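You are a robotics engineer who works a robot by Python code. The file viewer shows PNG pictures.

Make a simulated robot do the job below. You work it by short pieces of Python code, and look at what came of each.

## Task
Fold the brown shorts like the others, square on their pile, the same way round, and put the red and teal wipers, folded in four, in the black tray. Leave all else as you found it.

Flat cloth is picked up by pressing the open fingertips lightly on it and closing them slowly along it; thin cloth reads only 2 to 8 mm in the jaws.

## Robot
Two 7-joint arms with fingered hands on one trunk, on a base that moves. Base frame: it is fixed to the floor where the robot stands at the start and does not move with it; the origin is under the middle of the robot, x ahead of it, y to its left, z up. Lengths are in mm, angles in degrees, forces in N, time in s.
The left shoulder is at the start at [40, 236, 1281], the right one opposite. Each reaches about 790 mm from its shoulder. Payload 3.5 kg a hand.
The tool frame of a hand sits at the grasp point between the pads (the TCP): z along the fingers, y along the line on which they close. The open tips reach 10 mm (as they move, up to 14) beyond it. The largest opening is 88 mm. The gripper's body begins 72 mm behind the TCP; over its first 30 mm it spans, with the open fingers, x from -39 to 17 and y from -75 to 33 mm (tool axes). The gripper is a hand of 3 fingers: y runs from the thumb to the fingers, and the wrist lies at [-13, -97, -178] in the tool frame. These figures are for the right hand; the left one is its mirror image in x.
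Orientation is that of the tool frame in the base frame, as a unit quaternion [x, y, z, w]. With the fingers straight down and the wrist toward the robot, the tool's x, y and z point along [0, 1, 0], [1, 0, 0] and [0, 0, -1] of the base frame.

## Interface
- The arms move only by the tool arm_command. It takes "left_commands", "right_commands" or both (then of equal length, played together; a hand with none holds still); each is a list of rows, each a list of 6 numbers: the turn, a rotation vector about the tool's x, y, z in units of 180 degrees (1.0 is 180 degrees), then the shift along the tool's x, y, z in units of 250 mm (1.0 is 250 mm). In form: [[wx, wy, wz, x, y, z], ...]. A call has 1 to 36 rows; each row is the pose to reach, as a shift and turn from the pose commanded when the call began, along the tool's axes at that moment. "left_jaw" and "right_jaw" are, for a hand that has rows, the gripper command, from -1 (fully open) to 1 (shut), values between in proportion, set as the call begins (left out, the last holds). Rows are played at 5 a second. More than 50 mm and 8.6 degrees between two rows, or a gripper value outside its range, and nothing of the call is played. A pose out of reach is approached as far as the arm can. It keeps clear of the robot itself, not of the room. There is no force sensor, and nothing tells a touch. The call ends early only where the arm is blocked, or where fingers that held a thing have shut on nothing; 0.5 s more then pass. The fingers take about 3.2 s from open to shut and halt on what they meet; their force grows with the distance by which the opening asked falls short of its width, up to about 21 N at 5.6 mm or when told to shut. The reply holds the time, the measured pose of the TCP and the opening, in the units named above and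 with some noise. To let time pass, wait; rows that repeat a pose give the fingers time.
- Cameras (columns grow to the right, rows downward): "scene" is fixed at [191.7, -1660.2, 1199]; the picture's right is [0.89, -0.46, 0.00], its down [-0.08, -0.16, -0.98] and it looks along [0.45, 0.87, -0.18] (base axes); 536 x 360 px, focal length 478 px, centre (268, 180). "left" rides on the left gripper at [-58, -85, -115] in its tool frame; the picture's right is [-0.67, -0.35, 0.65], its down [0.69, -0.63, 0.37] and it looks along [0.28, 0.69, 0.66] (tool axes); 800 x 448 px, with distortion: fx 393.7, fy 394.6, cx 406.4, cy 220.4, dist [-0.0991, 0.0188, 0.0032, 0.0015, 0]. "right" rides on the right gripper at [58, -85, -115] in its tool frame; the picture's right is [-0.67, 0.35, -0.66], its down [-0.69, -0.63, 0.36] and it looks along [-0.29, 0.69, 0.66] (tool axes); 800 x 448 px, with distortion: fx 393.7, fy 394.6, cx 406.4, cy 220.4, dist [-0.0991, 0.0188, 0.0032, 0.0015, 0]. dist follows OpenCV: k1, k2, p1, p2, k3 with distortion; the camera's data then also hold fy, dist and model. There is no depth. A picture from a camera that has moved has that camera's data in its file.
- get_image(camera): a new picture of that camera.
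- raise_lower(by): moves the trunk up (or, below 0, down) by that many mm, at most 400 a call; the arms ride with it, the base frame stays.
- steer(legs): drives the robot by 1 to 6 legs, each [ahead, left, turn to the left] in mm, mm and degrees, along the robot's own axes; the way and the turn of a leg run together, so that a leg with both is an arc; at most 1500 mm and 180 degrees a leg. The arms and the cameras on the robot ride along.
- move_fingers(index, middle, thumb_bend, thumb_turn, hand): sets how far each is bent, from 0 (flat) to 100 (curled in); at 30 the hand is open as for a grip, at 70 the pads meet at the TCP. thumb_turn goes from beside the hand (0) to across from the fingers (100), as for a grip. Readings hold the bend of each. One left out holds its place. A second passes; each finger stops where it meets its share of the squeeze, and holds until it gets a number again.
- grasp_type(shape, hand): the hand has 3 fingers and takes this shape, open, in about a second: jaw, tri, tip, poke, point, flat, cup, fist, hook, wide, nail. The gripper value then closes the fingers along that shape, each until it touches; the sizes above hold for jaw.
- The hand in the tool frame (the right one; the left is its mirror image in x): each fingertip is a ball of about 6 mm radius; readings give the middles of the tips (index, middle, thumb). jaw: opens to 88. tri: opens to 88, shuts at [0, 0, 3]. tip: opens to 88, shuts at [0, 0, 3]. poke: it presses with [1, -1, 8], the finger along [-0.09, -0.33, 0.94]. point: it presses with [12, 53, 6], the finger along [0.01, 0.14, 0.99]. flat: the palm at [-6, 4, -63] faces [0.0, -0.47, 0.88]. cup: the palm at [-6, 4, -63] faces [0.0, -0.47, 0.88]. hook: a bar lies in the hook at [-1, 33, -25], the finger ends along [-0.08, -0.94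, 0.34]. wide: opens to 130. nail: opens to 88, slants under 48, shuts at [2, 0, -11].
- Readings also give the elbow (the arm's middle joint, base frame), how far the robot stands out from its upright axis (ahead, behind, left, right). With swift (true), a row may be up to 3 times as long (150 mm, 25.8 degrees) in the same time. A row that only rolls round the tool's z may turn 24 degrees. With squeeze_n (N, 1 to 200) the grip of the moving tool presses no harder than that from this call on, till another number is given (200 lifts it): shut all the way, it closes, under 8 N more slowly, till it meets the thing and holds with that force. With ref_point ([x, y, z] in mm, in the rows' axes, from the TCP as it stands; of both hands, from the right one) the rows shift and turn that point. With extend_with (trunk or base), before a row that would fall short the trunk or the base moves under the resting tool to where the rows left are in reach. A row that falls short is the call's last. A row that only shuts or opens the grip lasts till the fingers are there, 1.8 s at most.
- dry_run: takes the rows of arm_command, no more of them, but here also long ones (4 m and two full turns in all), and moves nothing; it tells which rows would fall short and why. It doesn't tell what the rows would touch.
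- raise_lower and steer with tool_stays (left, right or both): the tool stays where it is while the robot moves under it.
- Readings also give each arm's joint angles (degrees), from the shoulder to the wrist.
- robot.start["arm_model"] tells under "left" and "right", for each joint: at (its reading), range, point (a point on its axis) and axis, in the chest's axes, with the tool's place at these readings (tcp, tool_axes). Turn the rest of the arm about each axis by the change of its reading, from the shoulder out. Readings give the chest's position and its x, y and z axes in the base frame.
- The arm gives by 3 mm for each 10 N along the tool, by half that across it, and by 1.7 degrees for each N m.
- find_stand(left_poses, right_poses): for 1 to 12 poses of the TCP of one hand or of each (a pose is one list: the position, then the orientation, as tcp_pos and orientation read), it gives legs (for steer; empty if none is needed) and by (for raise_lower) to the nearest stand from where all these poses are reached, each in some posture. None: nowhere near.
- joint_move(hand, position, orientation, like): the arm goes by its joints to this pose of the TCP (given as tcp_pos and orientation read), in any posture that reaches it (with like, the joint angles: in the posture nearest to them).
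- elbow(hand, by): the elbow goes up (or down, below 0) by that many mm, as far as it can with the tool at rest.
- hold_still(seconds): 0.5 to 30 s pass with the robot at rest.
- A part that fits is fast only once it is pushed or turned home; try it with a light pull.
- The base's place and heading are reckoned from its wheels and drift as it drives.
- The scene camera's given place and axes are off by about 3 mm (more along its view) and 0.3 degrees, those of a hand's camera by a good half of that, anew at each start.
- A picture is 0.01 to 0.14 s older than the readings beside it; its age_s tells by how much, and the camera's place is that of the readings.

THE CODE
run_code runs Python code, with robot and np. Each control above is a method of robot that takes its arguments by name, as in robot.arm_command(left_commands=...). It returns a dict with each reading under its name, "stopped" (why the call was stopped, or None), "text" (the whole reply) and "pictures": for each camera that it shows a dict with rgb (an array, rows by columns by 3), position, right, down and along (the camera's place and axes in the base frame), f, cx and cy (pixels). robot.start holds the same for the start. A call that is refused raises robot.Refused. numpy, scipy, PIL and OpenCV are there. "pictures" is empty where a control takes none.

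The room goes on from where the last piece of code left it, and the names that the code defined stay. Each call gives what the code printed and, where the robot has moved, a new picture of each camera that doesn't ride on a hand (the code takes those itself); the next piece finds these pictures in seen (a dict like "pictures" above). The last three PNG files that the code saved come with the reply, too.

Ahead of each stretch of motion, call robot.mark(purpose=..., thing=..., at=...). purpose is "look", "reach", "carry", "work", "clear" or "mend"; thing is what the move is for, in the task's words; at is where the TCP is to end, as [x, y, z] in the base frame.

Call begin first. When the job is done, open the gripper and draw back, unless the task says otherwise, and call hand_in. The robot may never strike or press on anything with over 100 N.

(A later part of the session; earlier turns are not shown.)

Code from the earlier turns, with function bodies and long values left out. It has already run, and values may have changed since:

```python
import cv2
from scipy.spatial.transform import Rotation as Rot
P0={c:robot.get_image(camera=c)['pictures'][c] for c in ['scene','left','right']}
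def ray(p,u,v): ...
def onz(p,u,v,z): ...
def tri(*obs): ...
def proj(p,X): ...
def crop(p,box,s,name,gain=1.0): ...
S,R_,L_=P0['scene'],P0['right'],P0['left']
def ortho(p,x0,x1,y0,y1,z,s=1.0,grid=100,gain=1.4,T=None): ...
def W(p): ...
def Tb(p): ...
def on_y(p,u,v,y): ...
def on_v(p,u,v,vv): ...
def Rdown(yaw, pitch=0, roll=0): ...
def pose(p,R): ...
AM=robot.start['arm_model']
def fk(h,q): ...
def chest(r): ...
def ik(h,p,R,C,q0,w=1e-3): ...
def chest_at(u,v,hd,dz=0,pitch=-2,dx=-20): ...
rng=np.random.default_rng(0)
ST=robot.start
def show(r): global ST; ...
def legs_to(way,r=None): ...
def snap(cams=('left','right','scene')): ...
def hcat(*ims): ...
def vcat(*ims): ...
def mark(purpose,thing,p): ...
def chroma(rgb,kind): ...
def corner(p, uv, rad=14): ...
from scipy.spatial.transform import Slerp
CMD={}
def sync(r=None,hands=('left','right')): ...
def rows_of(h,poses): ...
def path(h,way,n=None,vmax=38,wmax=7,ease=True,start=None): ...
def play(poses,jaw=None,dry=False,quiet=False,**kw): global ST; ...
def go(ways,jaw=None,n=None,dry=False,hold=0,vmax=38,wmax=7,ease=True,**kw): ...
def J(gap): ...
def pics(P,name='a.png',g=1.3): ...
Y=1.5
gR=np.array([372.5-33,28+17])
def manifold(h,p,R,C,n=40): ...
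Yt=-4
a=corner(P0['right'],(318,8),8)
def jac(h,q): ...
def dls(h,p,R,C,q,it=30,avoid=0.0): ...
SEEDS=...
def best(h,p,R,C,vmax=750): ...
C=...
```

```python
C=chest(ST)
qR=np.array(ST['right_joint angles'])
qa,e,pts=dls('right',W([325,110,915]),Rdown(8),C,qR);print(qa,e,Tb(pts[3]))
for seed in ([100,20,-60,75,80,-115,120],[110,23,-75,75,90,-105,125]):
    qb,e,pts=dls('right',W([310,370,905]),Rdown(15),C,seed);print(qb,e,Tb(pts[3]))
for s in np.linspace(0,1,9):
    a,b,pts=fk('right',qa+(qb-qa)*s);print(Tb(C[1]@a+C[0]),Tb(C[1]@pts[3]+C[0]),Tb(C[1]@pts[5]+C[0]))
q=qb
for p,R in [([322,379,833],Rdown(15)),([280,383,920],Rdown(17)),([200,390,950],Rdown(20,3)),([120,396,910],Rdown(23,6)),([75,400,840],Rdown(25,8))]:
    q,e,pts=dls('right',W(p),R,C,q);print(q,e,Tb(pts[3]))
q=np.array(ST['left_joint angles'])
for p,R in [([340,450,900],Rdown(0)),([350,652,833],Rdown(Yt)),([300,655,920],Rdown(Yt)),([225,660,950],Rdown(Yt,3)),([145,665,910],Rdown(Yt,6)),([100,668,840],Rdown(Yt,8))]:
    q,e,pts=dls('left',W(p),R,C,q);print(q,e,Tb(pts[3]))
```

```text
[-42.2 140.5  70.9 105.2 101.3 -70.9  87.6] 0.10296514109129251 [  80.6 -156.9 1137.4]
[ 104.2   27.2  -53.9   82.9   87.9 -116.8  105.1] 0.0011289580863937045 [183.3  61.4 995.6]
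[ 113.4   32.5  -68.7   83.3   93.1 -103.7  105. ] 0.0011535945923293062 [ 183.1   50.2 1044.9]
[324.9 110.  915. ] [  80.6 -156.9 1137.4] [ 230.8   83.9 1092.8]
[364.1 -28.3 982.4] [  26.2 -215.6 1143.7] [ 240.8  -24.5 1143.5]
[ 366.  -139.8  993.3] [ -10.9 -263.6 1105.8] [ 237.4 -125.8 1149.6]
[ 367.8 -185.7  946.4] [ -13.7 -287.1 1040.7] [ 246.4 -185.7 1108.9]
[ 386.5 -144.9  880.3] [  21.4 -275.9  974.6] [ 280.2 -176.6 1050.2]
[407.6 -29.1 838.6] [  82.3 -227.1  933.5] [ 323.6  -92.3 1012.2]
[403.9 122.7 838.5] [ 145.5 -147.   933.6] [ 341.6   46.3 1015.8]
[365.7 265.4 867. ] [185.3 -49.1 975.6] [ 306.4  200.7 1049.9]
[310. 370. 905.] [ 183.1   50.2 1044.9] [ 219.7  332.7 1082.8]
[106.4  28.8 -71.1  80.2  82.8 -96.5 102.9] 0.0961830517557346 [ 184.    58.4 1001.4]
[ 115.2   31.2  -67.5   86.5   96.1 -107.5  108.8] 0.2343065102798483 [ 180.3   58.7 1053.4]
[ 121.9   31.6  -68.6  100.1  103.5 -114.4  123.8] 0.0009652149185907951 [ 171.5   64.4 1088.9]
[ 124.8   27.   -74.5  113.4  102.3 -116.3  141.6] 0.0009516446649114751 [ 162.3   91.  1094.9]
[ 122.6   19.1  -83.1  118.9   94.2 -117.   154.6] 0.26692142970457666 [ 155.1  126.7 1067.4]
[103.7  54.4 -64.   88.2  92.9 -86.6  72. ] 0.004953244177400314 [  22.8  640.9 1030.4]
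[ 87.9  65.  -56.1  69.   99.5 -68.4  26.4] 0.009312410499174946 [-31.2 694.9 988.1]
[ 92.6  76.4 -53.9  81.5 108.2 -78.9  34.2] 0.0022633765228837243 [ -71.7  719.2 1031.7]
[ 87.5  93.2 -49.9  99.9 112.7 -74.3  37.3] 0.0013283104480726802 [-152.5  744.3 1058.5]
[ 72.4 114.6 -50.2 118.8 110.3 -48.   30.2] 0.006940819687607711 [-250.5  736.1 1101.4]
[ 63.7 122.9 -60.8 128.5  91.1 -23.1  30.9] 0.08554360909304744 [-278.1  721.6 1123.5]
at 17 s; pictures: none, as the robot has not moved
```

```python
mark('reach','teal wiper',[350,652,833])
r=robot.steer(legs=legs_to([(-295,145,12.35)]));show(r);sync()
ways={'left':[([335,330,905],Rdown(0)),([320,610,920],Rdown(Yt))],'right':[([325,30,900],Rdown(4)),([305,90,940],Rdown(8))]}
if go(ways,dry=True):
    go(ways)
    ps=pose([295,360,930],Rdown(15))
    r=robot.joint_move(hand='right',position=ps[:3],orientation=ps[3:],like=[113,28,-66,80,93,-108,108]);show(r);sync(r,['right'])
    P4=snap();pics(P4)
```

```text
stopped None t 18.7
left T [336.  261.8 850. ] gap 42.9 elbow [  71.4  509.3 1016. ] q [106.5  37.1 -70.5  87.6  85.4 -91.1  92.3] bend [50.0, 50.0, 50.0, 100.0]
right T [343.7  -6.7 850.1] gap 43.2 elbow [  74.5 -238.4 1115. ] q [-48.9 134.8  66.1 107.5  89.8 -64.8  91.7] bend [50.0, 50.0, 50.0, 100.0]
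base [-291.9  144.2] 12.35 chest [-218.1  157.9  999.9] pitch 19.943906182733496 [-93.0, 362.0]
['every row is in reach']
stopped None t 22.6
left T [319.1 611.4 919.2] gap 42.9 elbow [ -57.2  660.7 1025. ] q [ 92.1  73.3 -50.8  76.5 107.5 -81.   32.2] bend [50.0, 50.0, 50.0, 100.0]
right T [304.9  91.6 939.7] gap 43.2 elbow [  79.9 -190.  1156. ] q [-36.2 144.1  71.3 107.1 106.9 -76.7  93.7] bend [50.0, 50.0, 50.0, 100.0]
base [-292.   144.4] 12.35 chest [-218.5  161.2  999.2] pitch 20.0170645967978 [-93.0, 362.0]
left err [-0.9  1.4 -0.8] tips [[-4.9, 28.4, 2.4], [9.0, 28.1, 3.6], [0.3, -28.2, 2.6]]
right err [-0.1  1.6 -0.3] tips [[4.0, 27.5, 3.1], [-9.3, 27.3, 3.3], [-0.5, -28.9, 3.1]]
stopped None t 26.6
left T [318.9 611.8 918.7] gap 42.9 elbow [ -58.4  661.4 1025. ] q [ 92.   73.4 -50.8  76.7 107.4 -81.   32.4] bend [50.0, 50.0, 50.0, 100.0]
right T [295.2 360.7 930.1] gap 43.2 elbow [ 172.4   40.  1055. ] q [ 116.9   24.8  -65.4   76.4   95.3 -109.3  107. ] bend [50.0, 50.0, 50.0, 100.0]
base [-292.   144.4] 12.35 chest [-218.3  162.2  999.3] pitch 20.0231626658368 [-93.0, 362.0]
at 27 s; pictures: scene, a.png
```

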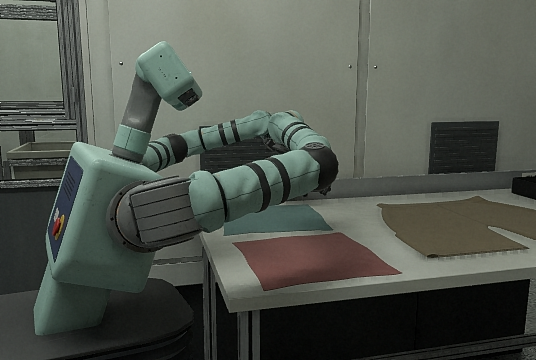

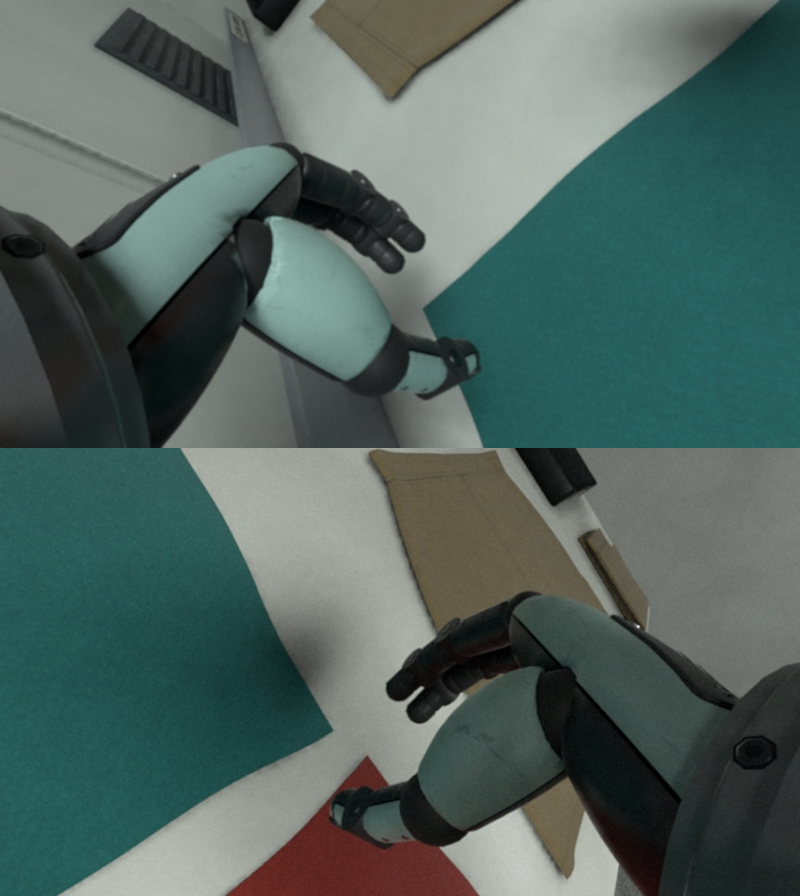

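```python
a=corner(P4['left'],(423,308),12);tFL=Tb(onz(P4['left'],*a,824.5));print(a,tFL)
b=corner(P4['right'],(333,730-448),12);tFR=Tb(onz(P4['right'],*b,824.5));print(b,tFR)
b=corner(P4['right'],(367,755-448),12);print(Tb(onz(P4['right'],*b,824.5)))
a=ortho(P4['left'],150,550,250,750,824.5,2,grid=50,T=W);b=ortho(P4['right'],150,550,250,750,824.5,2,grid=50,T=W)
hcat(a,b).save('b.png')
```

```text
[421.7 308.2] [385.7 661.7 824.5]
[333.3 282. ] [351.  363.2 824.5]
[361.9 334.9 824.5]
at 27 s; pictures: b.png
```

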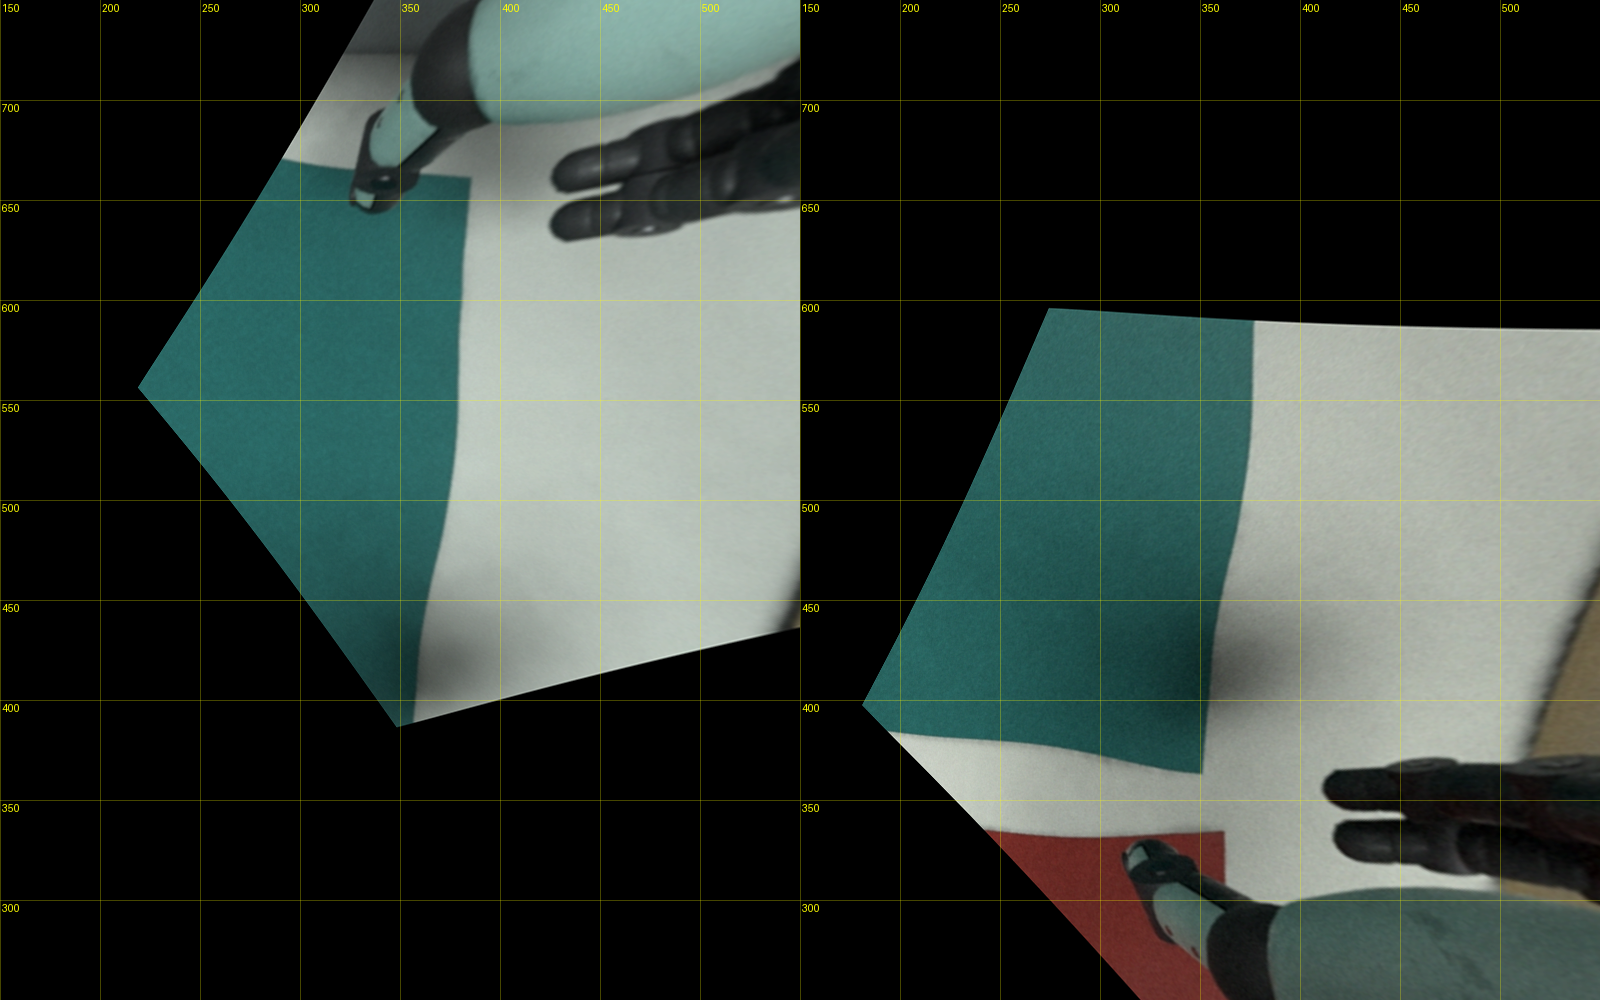

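```python
gL=np.array([351,647.]);gR=np.array([321,388.]);YR=6
def fold_way(g,e,R0,R1,z0,z1,H,ss=(0.12,0.3,0.5,0.7,0.88,1.0)):
    out=[];sl=Slerp([0,1],Rot.from_matrix(np.array([R0,R1])))
    for s in ss:
        f=0.5-0.5*np.cos(np.pi*s);p=g+(e-g)*f
        out.append(([*p,z0+(z1-z0)*s+H*np.sin(np.pi*s)],sl(s).as_matrix()))
    return out
wl=fold_way(gL,np.array([100,668.]),Rdown(Yt),Rdown(Yt,10),832,842,105)
wr=fold_way(gR,np.array([72,408.]),Rdown(YR),Rdown(22,8),832,842,105)
ok=play({'left':[(W([*gL,832]),Rdown(Yt))]+[(W(p),R) for p,R in wl],'right':[(W([*gR,832]),Rdown(YR))]+[(W(p),R) for p,R in wr]},dry=True)
sync()
if ok:
    mark('reach','teal wiper',[*gL,832])
    ways={'left':[([*gL,858],Rdown(Yt)),([*gL,831.5],Rdown(Yt))],'right':[([*gR,858],Rdown(YR)),([*gR,831.5],Rdown(YR))]}
    r=go(ways,vmax=22)
    P5=snap();pics(P5)
```

```text
['every row is in reach']
stopped None t 29.3
left T [350.9 646.8 831.5] gap 43.7 elbow [-34.5 646.3 981. ] q [ 85.   65.2 -49.6  62.4 102.4 -71.   17.2] bend [50.0, 50.0, 50.0, 100.0]
right T [321.3 386.9 831.3] gap 43.2 elbow [ 160.    81.3 1003. ] q [ 110.6   14.4  -70.7   62.3   83.3 -101.6  109.9] bend [50.0, 50.0, 50.0, 100.0]
base [-292.   144.4] 12.35 chest [-218.2  162.6  999.3] pitch 20.035359513608835 [-93.0, 362.0]
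left err [-0.1 -0.2  0. ] tips [[-4.9, 28.4, 2.4], [9.5, 28.7, 3.6], [0.0, -28.7, 1.7]]
right err [ 0.3 -1.1 -0.2] tips [[4.0, 27.5, 3.1], [-9.3, 27.3, 3.3], [-0.5, -28.9, 3.1]]
at 29 s; pictures: scene, a.png
```

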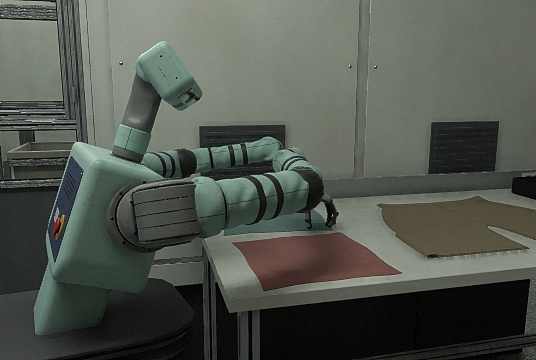

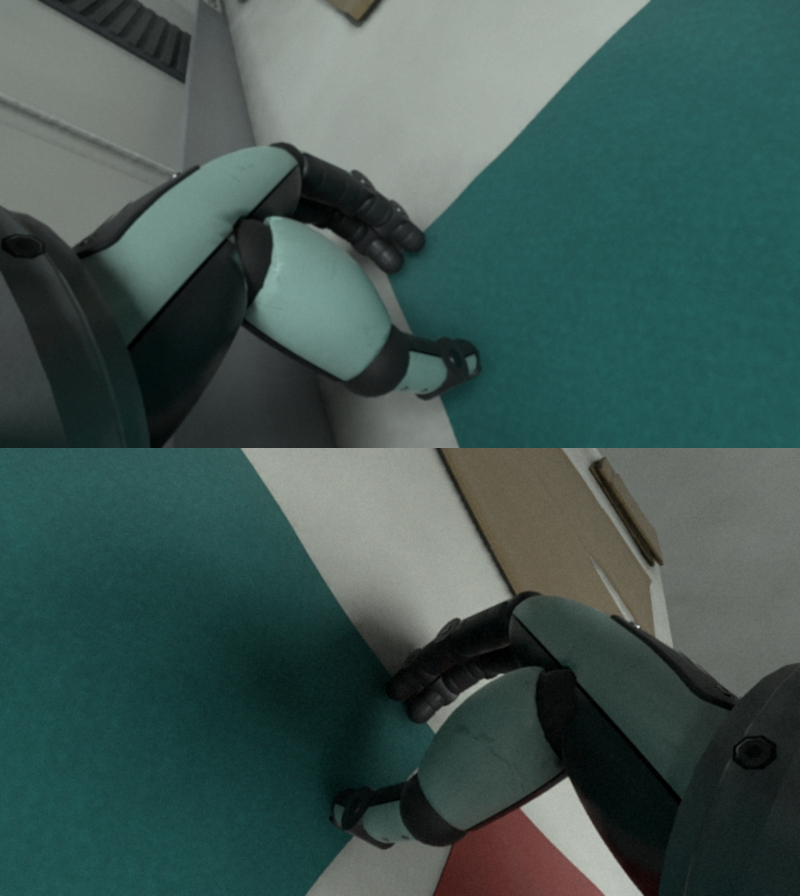

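```python
def fshift(Pa,Pb):
    out={}
    for h,boxes in (('left',[(340,190,418,245),(420,340,475,385)]),('right',[(395,190,470,245),(338,345,390,388)])):
        o=[]
        for x0,y0,x1,y1 in boxes:
            A=Pa[h]['rgb'].mean(2).astype(np.float32);B=Pb[h]['rgb'].mean(2).astype(np.float32)
            m=cv2.matchTemplate(B[y0-10:y1+10,x0-10:x1+10],A[y0:y1,x0:x1],cv2.TM_CCOEFF_NORMED)
            m=cv2.resize(m,None,fx=8,fy=8,interpolation=cv2.INTER_CUBIC);j,i=np.unravel_index(m.argmax(),m.shape)
            o.append((round((i+.5)/8-10.5,1),round((j+.5)/8-10.5,1)))
        out[h]=o
    return out
print(fshift(P4,P5))
r=go({'left':[([*gL,830],Rdown(Yt))],'right':[([*gR,829],Rdown(YR))]},n=1)
P6=snap();pics(P6);print(fshift(P4,P6))
```

```text
{'left': [(np.float64(-0.4), np.float64(-0.3)), (np.float64(0.3), np.float64(0.3))], 'right': [(np.float64(10.3), np.float64(-9.4)), (np.float64(-0.3), np.float64(-0.1))]}
stopped None t 29.9
left T [350.7 647.2 830.8] gap 44.0 elbow [-34.5 646.3 985. ] q [ 85.7  65.5 -51.8  62.  103.3 -69.5  16.6] bend [50.0, 50.0, 50.0, 100.0]
right T [321.  387.  830.3] gap 43.2 elbow [ 158.8   82.1 1003. ] q [ 110.3   14.2  -70.9   62.    82.8 -101.2  109.8] bend [50.0, 50.0, 51.0, 100.0]
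base [-292.   144.4] 12.35 chest [-219.3  162.3 1000.6] pitch 19.88905961518003 [-93.0, 362.0]
left err [-0.3  0.2  0.8] tips [[-4.9, 28.4, 2.4], [9.5, 28.7, 3.6], [0.0, -28.7, 1.7]]
right err [ 0.  -1.   1.3] tips [[4.0, 27.5, 3.1], [-9.7, 28.3, 3.5], [-0.5, -28.9, 3.1]]
{'left': [(np.float64(-0.4), np.float64(-0.4)), (np.float64(0.4), np.float64(0.3))], 'right': [(np.float64(10.3), np.float64(-10.3)), (np.float64(-0.3), np.float64(-0.2))]}
at 30 s; pictures: scene, a.png
```

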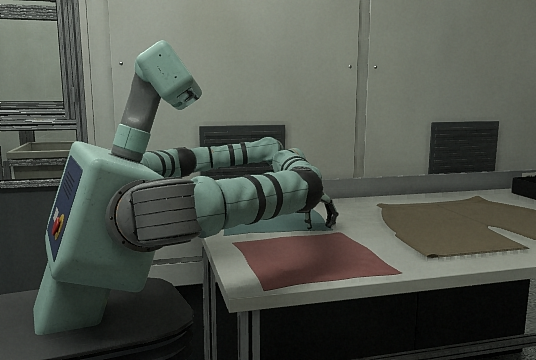

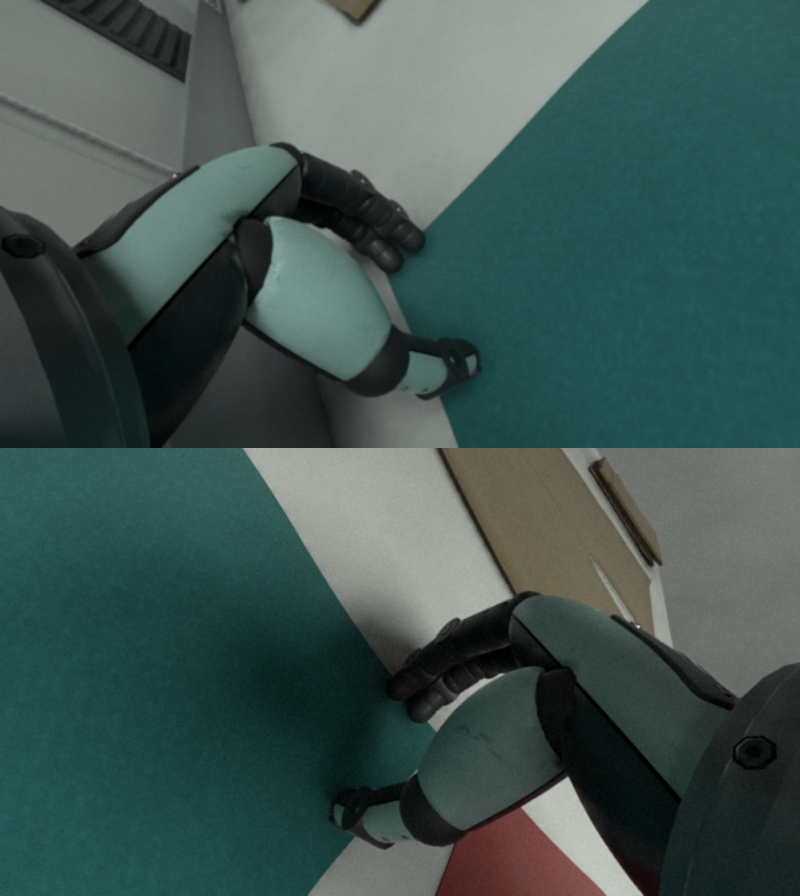

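```python
r=play({h:[CMD[h]]*8 for h in('left','right')},jaw={'left':1,'right':1})
P7=snap();pics(P7,g=1.6)
```

```text
stopped None t 33.9
left T [350.5 646.9 832.5] gap 0.0 elbow [-34.3 645.3 985. ] q [ 85.9  65.3 -51.7  61.6 103.5 -69.8  16.5] bend [71.0, 72.0, 69.0, 100.0]
right T [320.4 387.5 831.2] gap 0.0 elbow [ 158.6   82.9 1003. ] q [ 110.4   14.1  -70.8   61.7   82.9 -101.1  109.6] bend [68.0, 71.0, 70.0, 100.0]
base [-292.   144.4] 12.35 chest [-220.2  161.9 1000.5] pitch 19.846414304540556 [-93.0, 362.0]
left err [-0.5 -0.1  2.5] tips [[-6.1, 0.5, 2.8], [10.7, -1.0, 1.4], [-0.1, -7.6, 2.9]]
right err [-0.6 -0.5  2.2] tips [[5.0, 4.7, 4.3], [-8.4, 0.8, 3.9], [-1.4, -4.9, 3.0]]
at 34 s; pictures: scene, a.png
```

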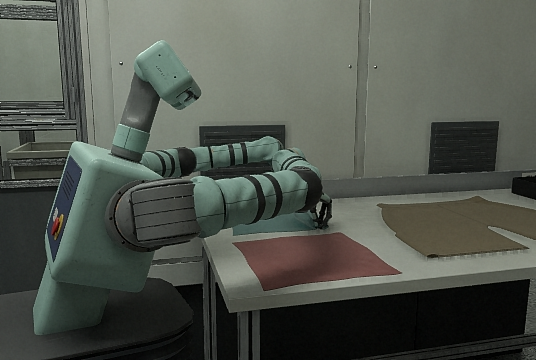

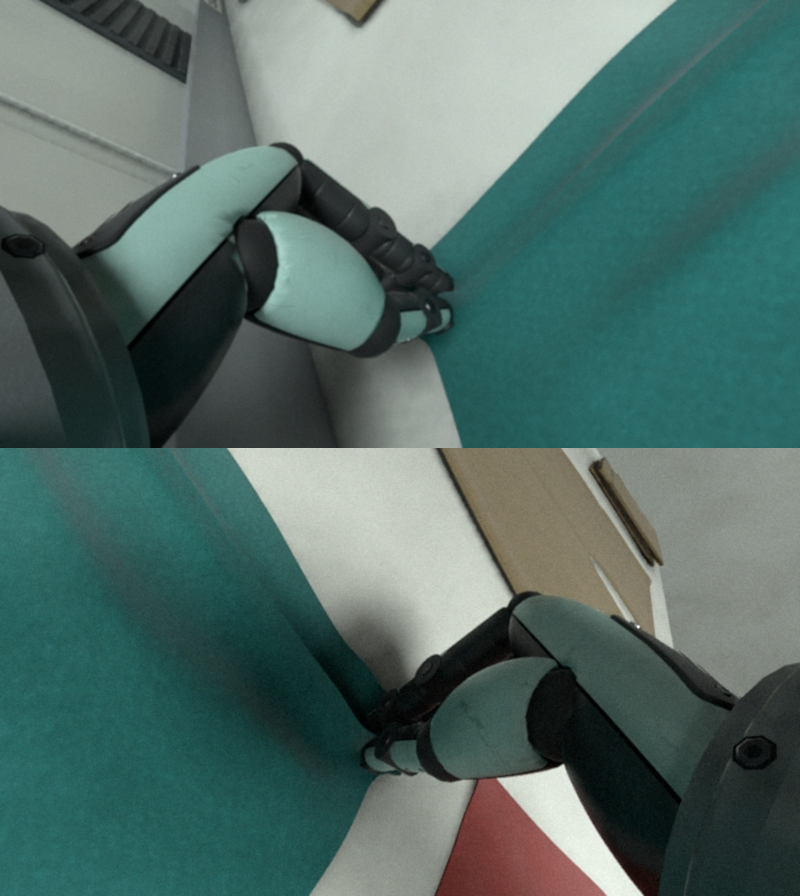

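```python
eL=np.array([125,666.]);eR=np.array([95,406.])
wl=fold_way(gL,eL,Rdown(Yt),Rdown(Yt,10),832,842,100,ss=(0.1,0.22,0.35,0.5))
wr=fold_way(gR,eR,Rdown(YR),Rdown(20,8),832,842,100,ss=(0.1,0.22,0.35,0.5))
mark('work','teal wiper',[*eL,842])
r=go({'left':wl,'right':wr},vmax=24)
P8=snap();pics(P8,g=1.6);crop(P8['scene'],(190,120,410,300),5,'b.png',1.4)
```

```text
stopped None t 36.6
left T [238.3 656.  937.5] gap 0.0 elbow [-156.4  695.6 1048. ] q [ 79.5  93.1 -44.1  92.9 113.5 -70.3  26.6] bend [71.0, 72.0, 69.0, 100.0]
right T [208.  396.9 936.9] gap 0.0 elbow [ 152.9   76.6 1076. ] q [ 122.7   18.7  -68.9   85.   100.7 -119.1  129.6] bend [68.0, 71.0, 70.0, 100.0]
base [-292.   144.4] 12.35 chest [-219.6  162.6 1000.4] pitch 19.89515273930407 [-93.0, 362.0]
left err [ 0.3 -0.5  0.5] tips [[-6.0, 0.4, 2.7], [10.7, -1.0, 1.4], [-0.1, -7.6, 2.9]]
right err [ 0.  -0.1 -0.1] tips [[5.0, 4.7, 4.3], [-10.3, 1.1, 4.1], [-1.4, -4.9, 3.0]]
at 37 s; pictures: scene, a.png, b.png
```

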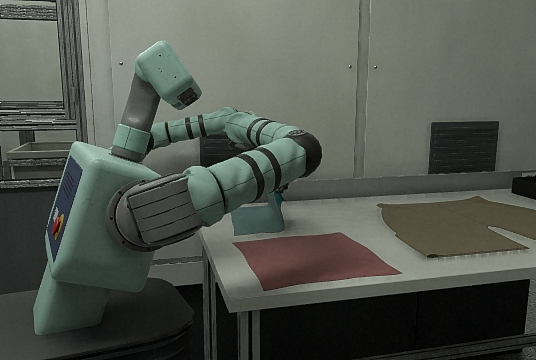

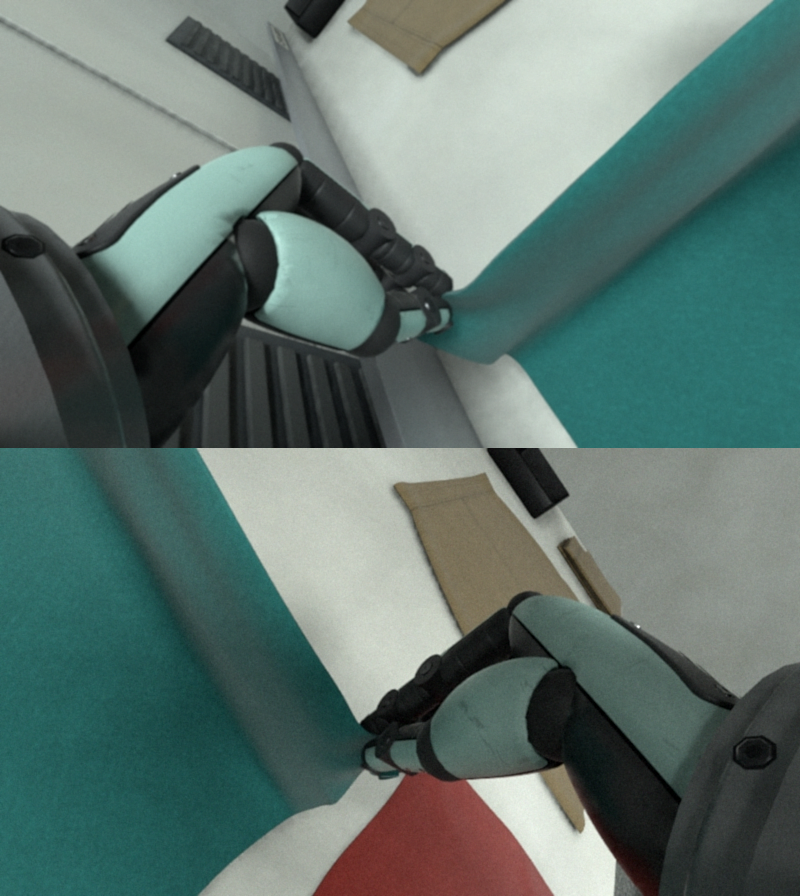

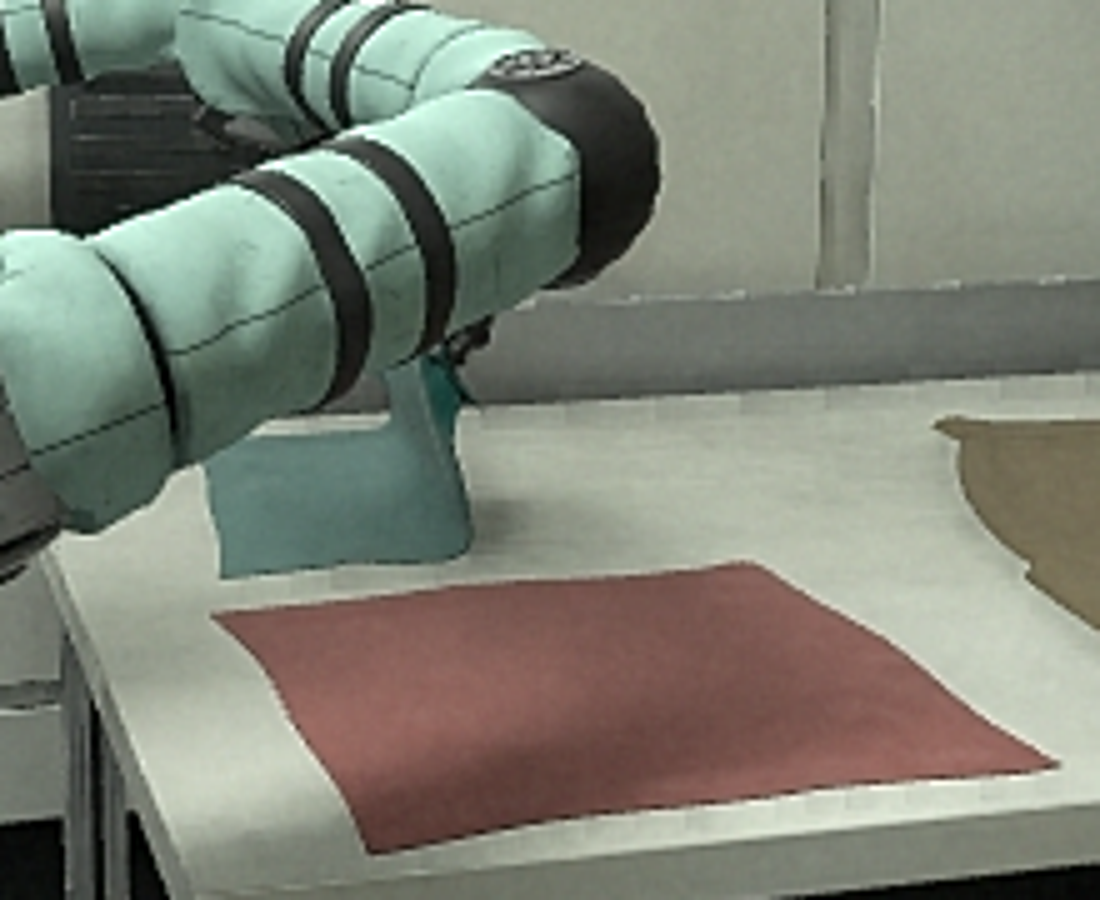

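```python
S8=P8['scene']
print(Tb(onz(S8,234,235.2,824)),Tb(onz(S,223.4,235.4,824)))
eL=np.array([168,668.]);eR=np.array([140,404.])
ways={'left':[([200,663,912],Rdown(Yt,11)),([176,667,876],Rdown(Yt,17)),([*eL,847],Rdown(Yt,20))],
      'right':[([171,401,912],Rdown(14,10)),([148,403,876],Rdown(14,16)),([*eR,847],Rdown(14,19))]}
if go(ways,vmax=22,dry=True):
    r=go(ways,vmax=22)
    P9=snap();pics(P9,g=1.6);crop(P9['scene'],(190,120,410,300),5,'b.png',1.4)
```

```text
[ 81.3 391.8 824. ] [ 53.6 397.  824. ]
['every row is in reach']
stopped None t 39.2
left T [167.8 668.  847.9] gap 0.0 elbow [-249.1  683.9 1101. ] q [ 52.8 115.6 -52.4 113.8 100.8  -9.1   9.9] bend [71.0, 72.0, 69.0, 100.0]
right T [140.1 404.3 847.3] gap 0.0 elbow [ 136.4  112.9 1057. ] q [ 123.    10.6  -85.8  100.5   89.6 -123.6  158.5] bend [68.0, 71.0, 70.0, 100.0]
base [-292.   144.4] 12.35 chest [-220.2  162.9 1000.4] pitch 19.858597508855496 [-93.0, 362.0]
left err [-0.2  0.   0.9] tips [[-6.2, 0.1, 3.6], [10.7, -1.0, 1.4], [-0.1, -7.6, 2.9]]
right err [0.1 0.3 0.3] tips [[5.0, 4.7, 4.3], [-9.0, 1.4, 3.8], [-1.4, -4.9, 3.0]]
at 39 s; pictures: scene, a.png, b.png
```

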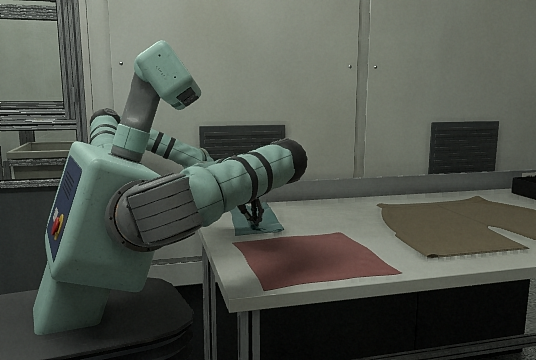

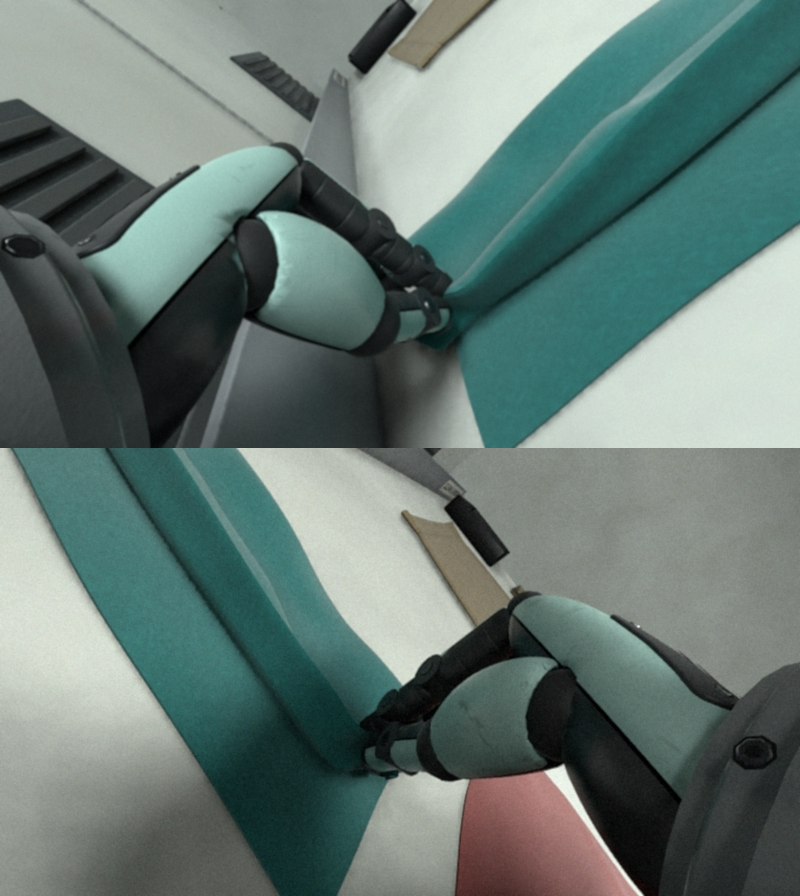

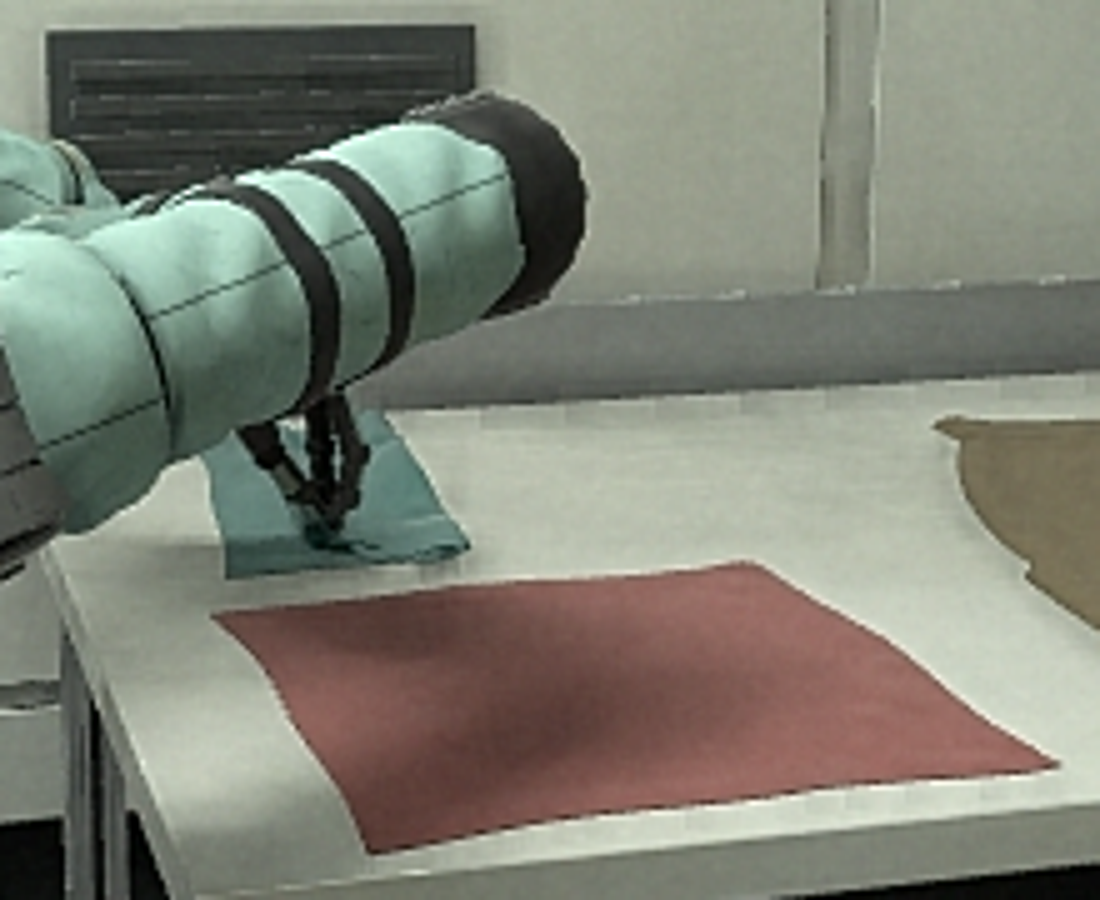

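```python
a=ortho(P9['left'],0,330,330,730,826,2.4,grid=50,T=W,gain=1.8);b=ortho(P9['right'],0,330,330,730,826,2.4,grid=50,T=W,gain=2)
hcat(a,b).save('b.png')
crop(P9['left'],(350,0,800,448),2,'a.png',2.2)
crop(P9['right'],(80,0,480,448),2,'c.png',2.6)
```

```text
at 39 s; pictures: b.png, a.png, c.png
```

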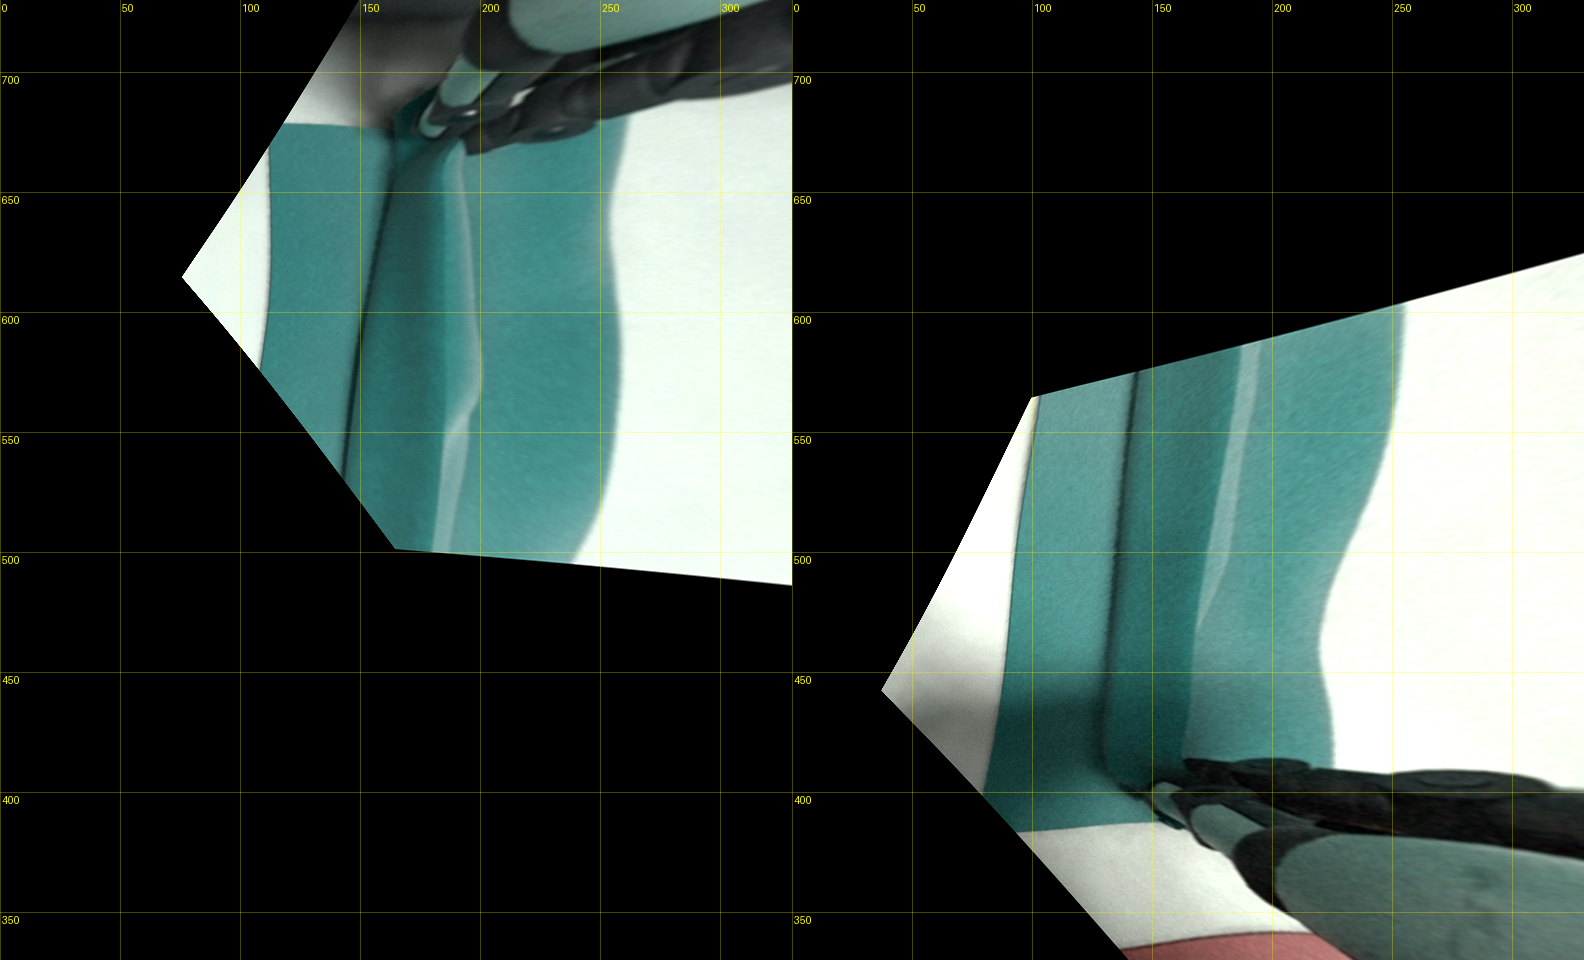

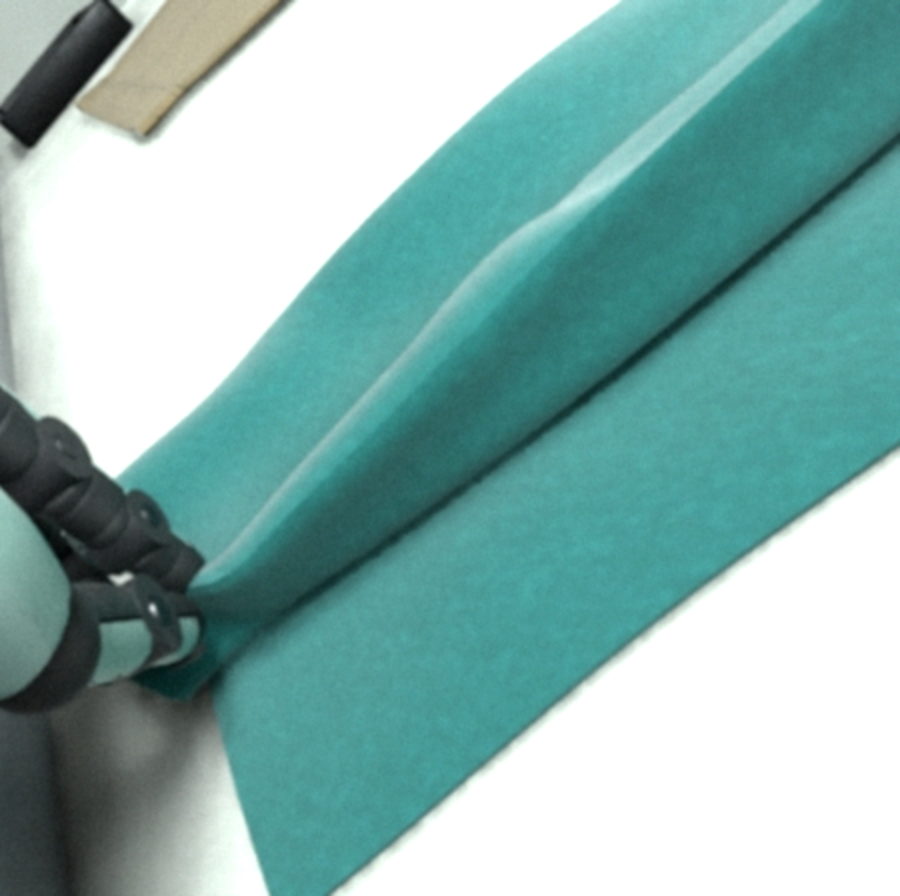

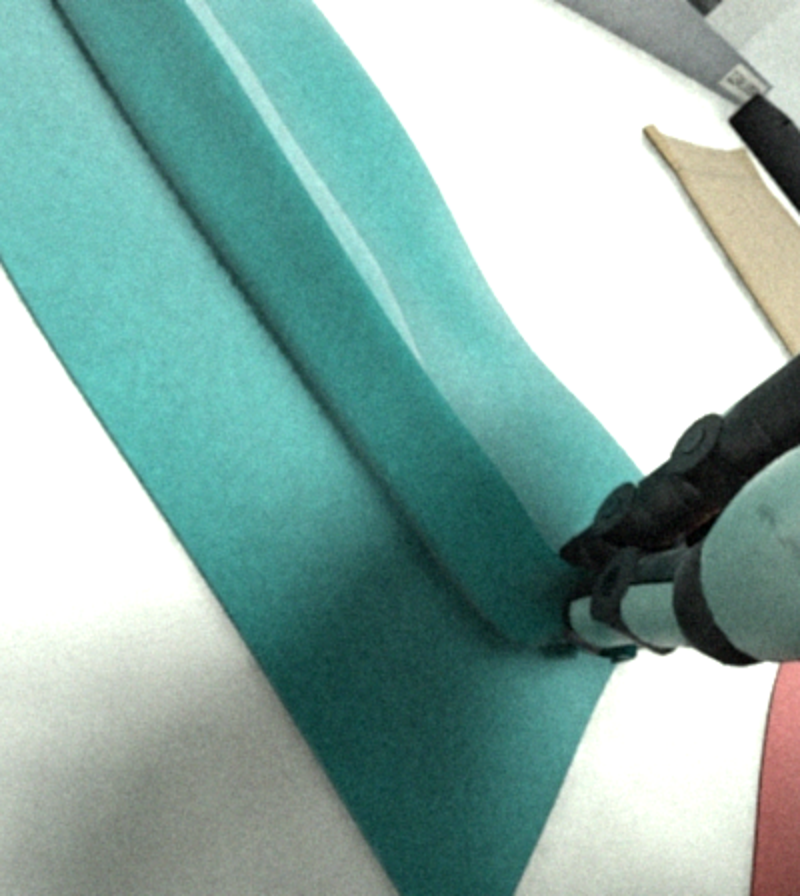

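```python
mark('clear','teal wiper',[150,668,848])
ways={'left':[([152,668,847],Rdown(Yt,10))],'right':[([124,403,847],Rdown(14,10))]}
r=go(ways,jaw={'left':J(36),'right':J(36)},n=6,hold=1,ease=False)
P10=snap();pics(P10,g=1.8);crop(P10['scene'],(190,120,410,300),5,'b.png',1.4)
```

```text
stopped None t 40.9
left T [151.6 668.4 847.1] gap 35.9 elbow [-249.1  683.9 1102. ] q [ 55.  115.6 -50.  112.7 111.1 -25.7   9.4] bend [54.0, 54.0, 54.0, 100.0]
right T [123.8 402.2 847.2] gap 35.1 elbow [ 139.3  109.4 1057. ] q [ 122.4   11.3  -81.7   99.2   95.9 -120.9  153.9] bend [53.0, 53.0, 54.0, 100.0]
base [-292.   144.4] 12.35 chest [-220.1  162.6 1000.4] pitch 19.864689461867318 [-93.0, 362.0]
left err [-0.4  0.4  0.1] tips [[-5.0, 24.5, 3.2], [9.2, 24.0, 3.0], [0.1, -24.8, 2.5]]
right err [-0.2 -0.8  0.2] tips [[4.9, 24.1, 3.8], [-9.3, 23.8, 2.9], [-0.5, -24.8, 2.7]]
at 41 s; pictures: scene, a.png, b.png
```

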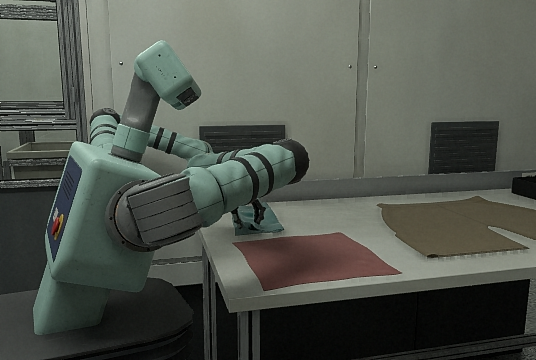

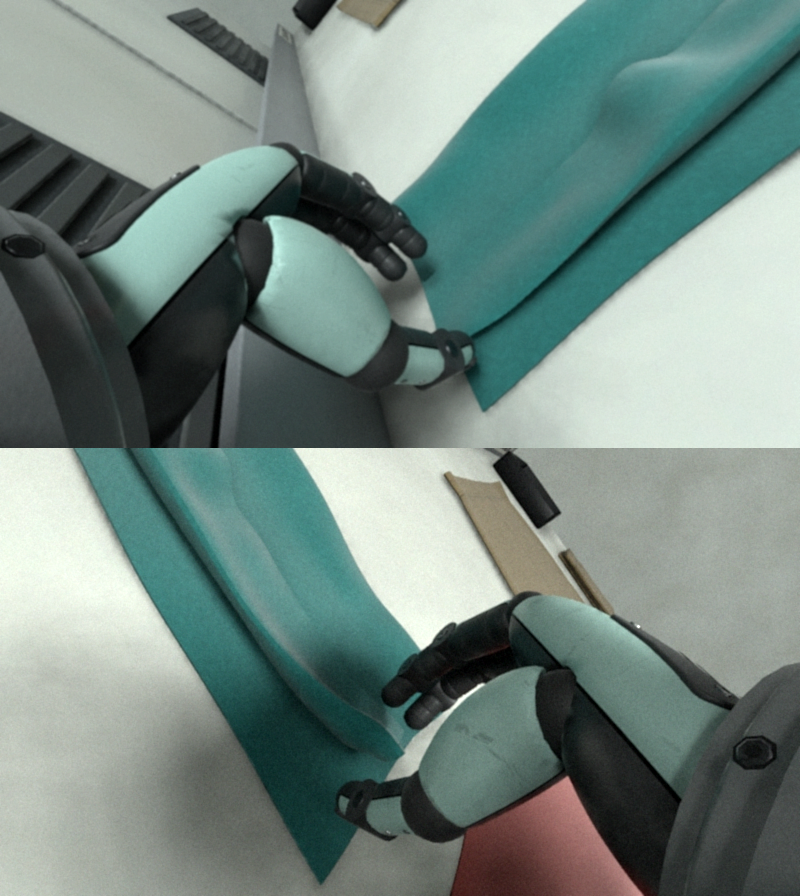

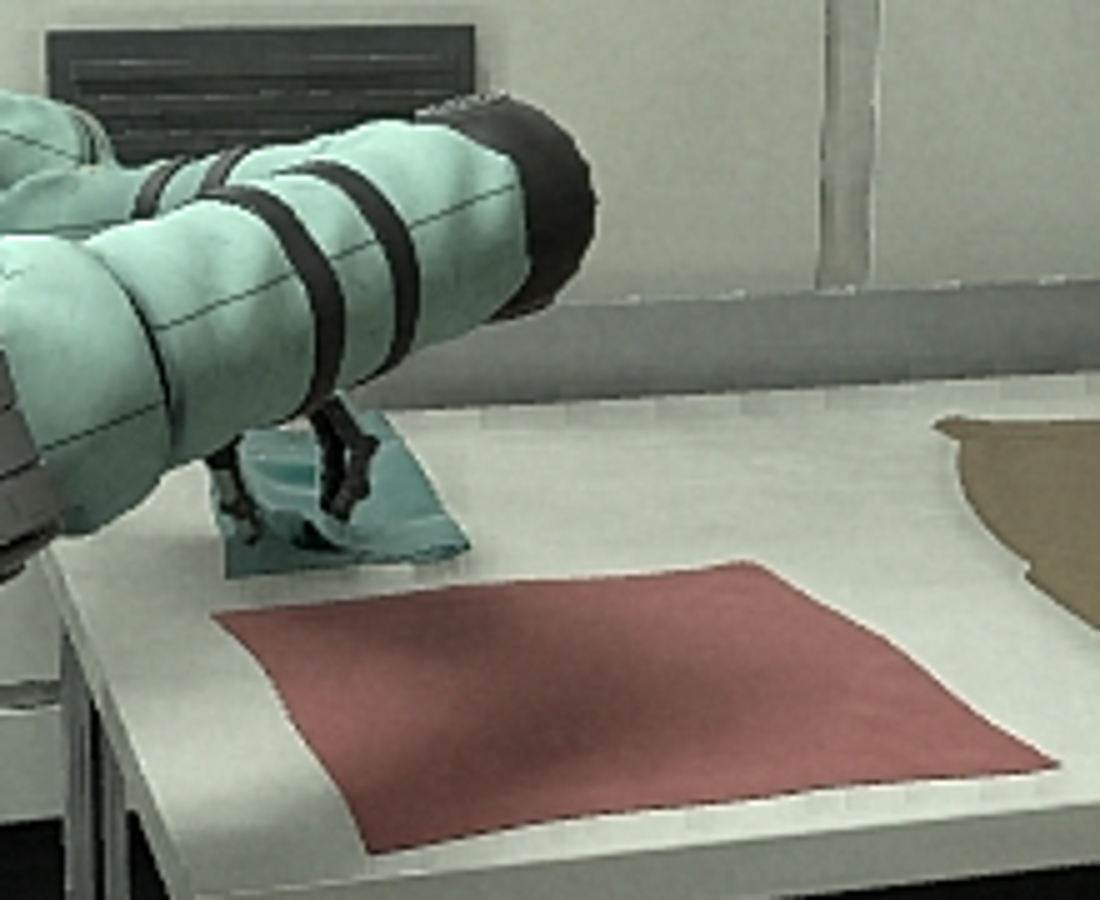

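```python
a=ortho(P10['left'],0,330,330,730,828,2.4,grid=50,T=W,gain=1.8);b=ortho(P10['right'],0,330,330,730,828,2.4,grid=50,T=W,gain=2)
hcat(a,b).save('b.png')
def avg(cam,n=6):
    ps=[robot.get_image(camera=cam)['pictures'][cam] for i in range(n)];p=dict(ps[0])
    p['rgb']=np.mean([q['rgb'] for q in ps],0).round().astype(np.uint8);p['position']=np.mean([q['position'] for q in ps],0);return p
A=avg('left');B=avg('right')
crop(A,(380,0,800,448),3,'a.png',2.2)
crop(B,(80,0,480,448),3,'c.png',2.6)
```

```text
at 41 s; pictures: b.png, a.png, c.png
```

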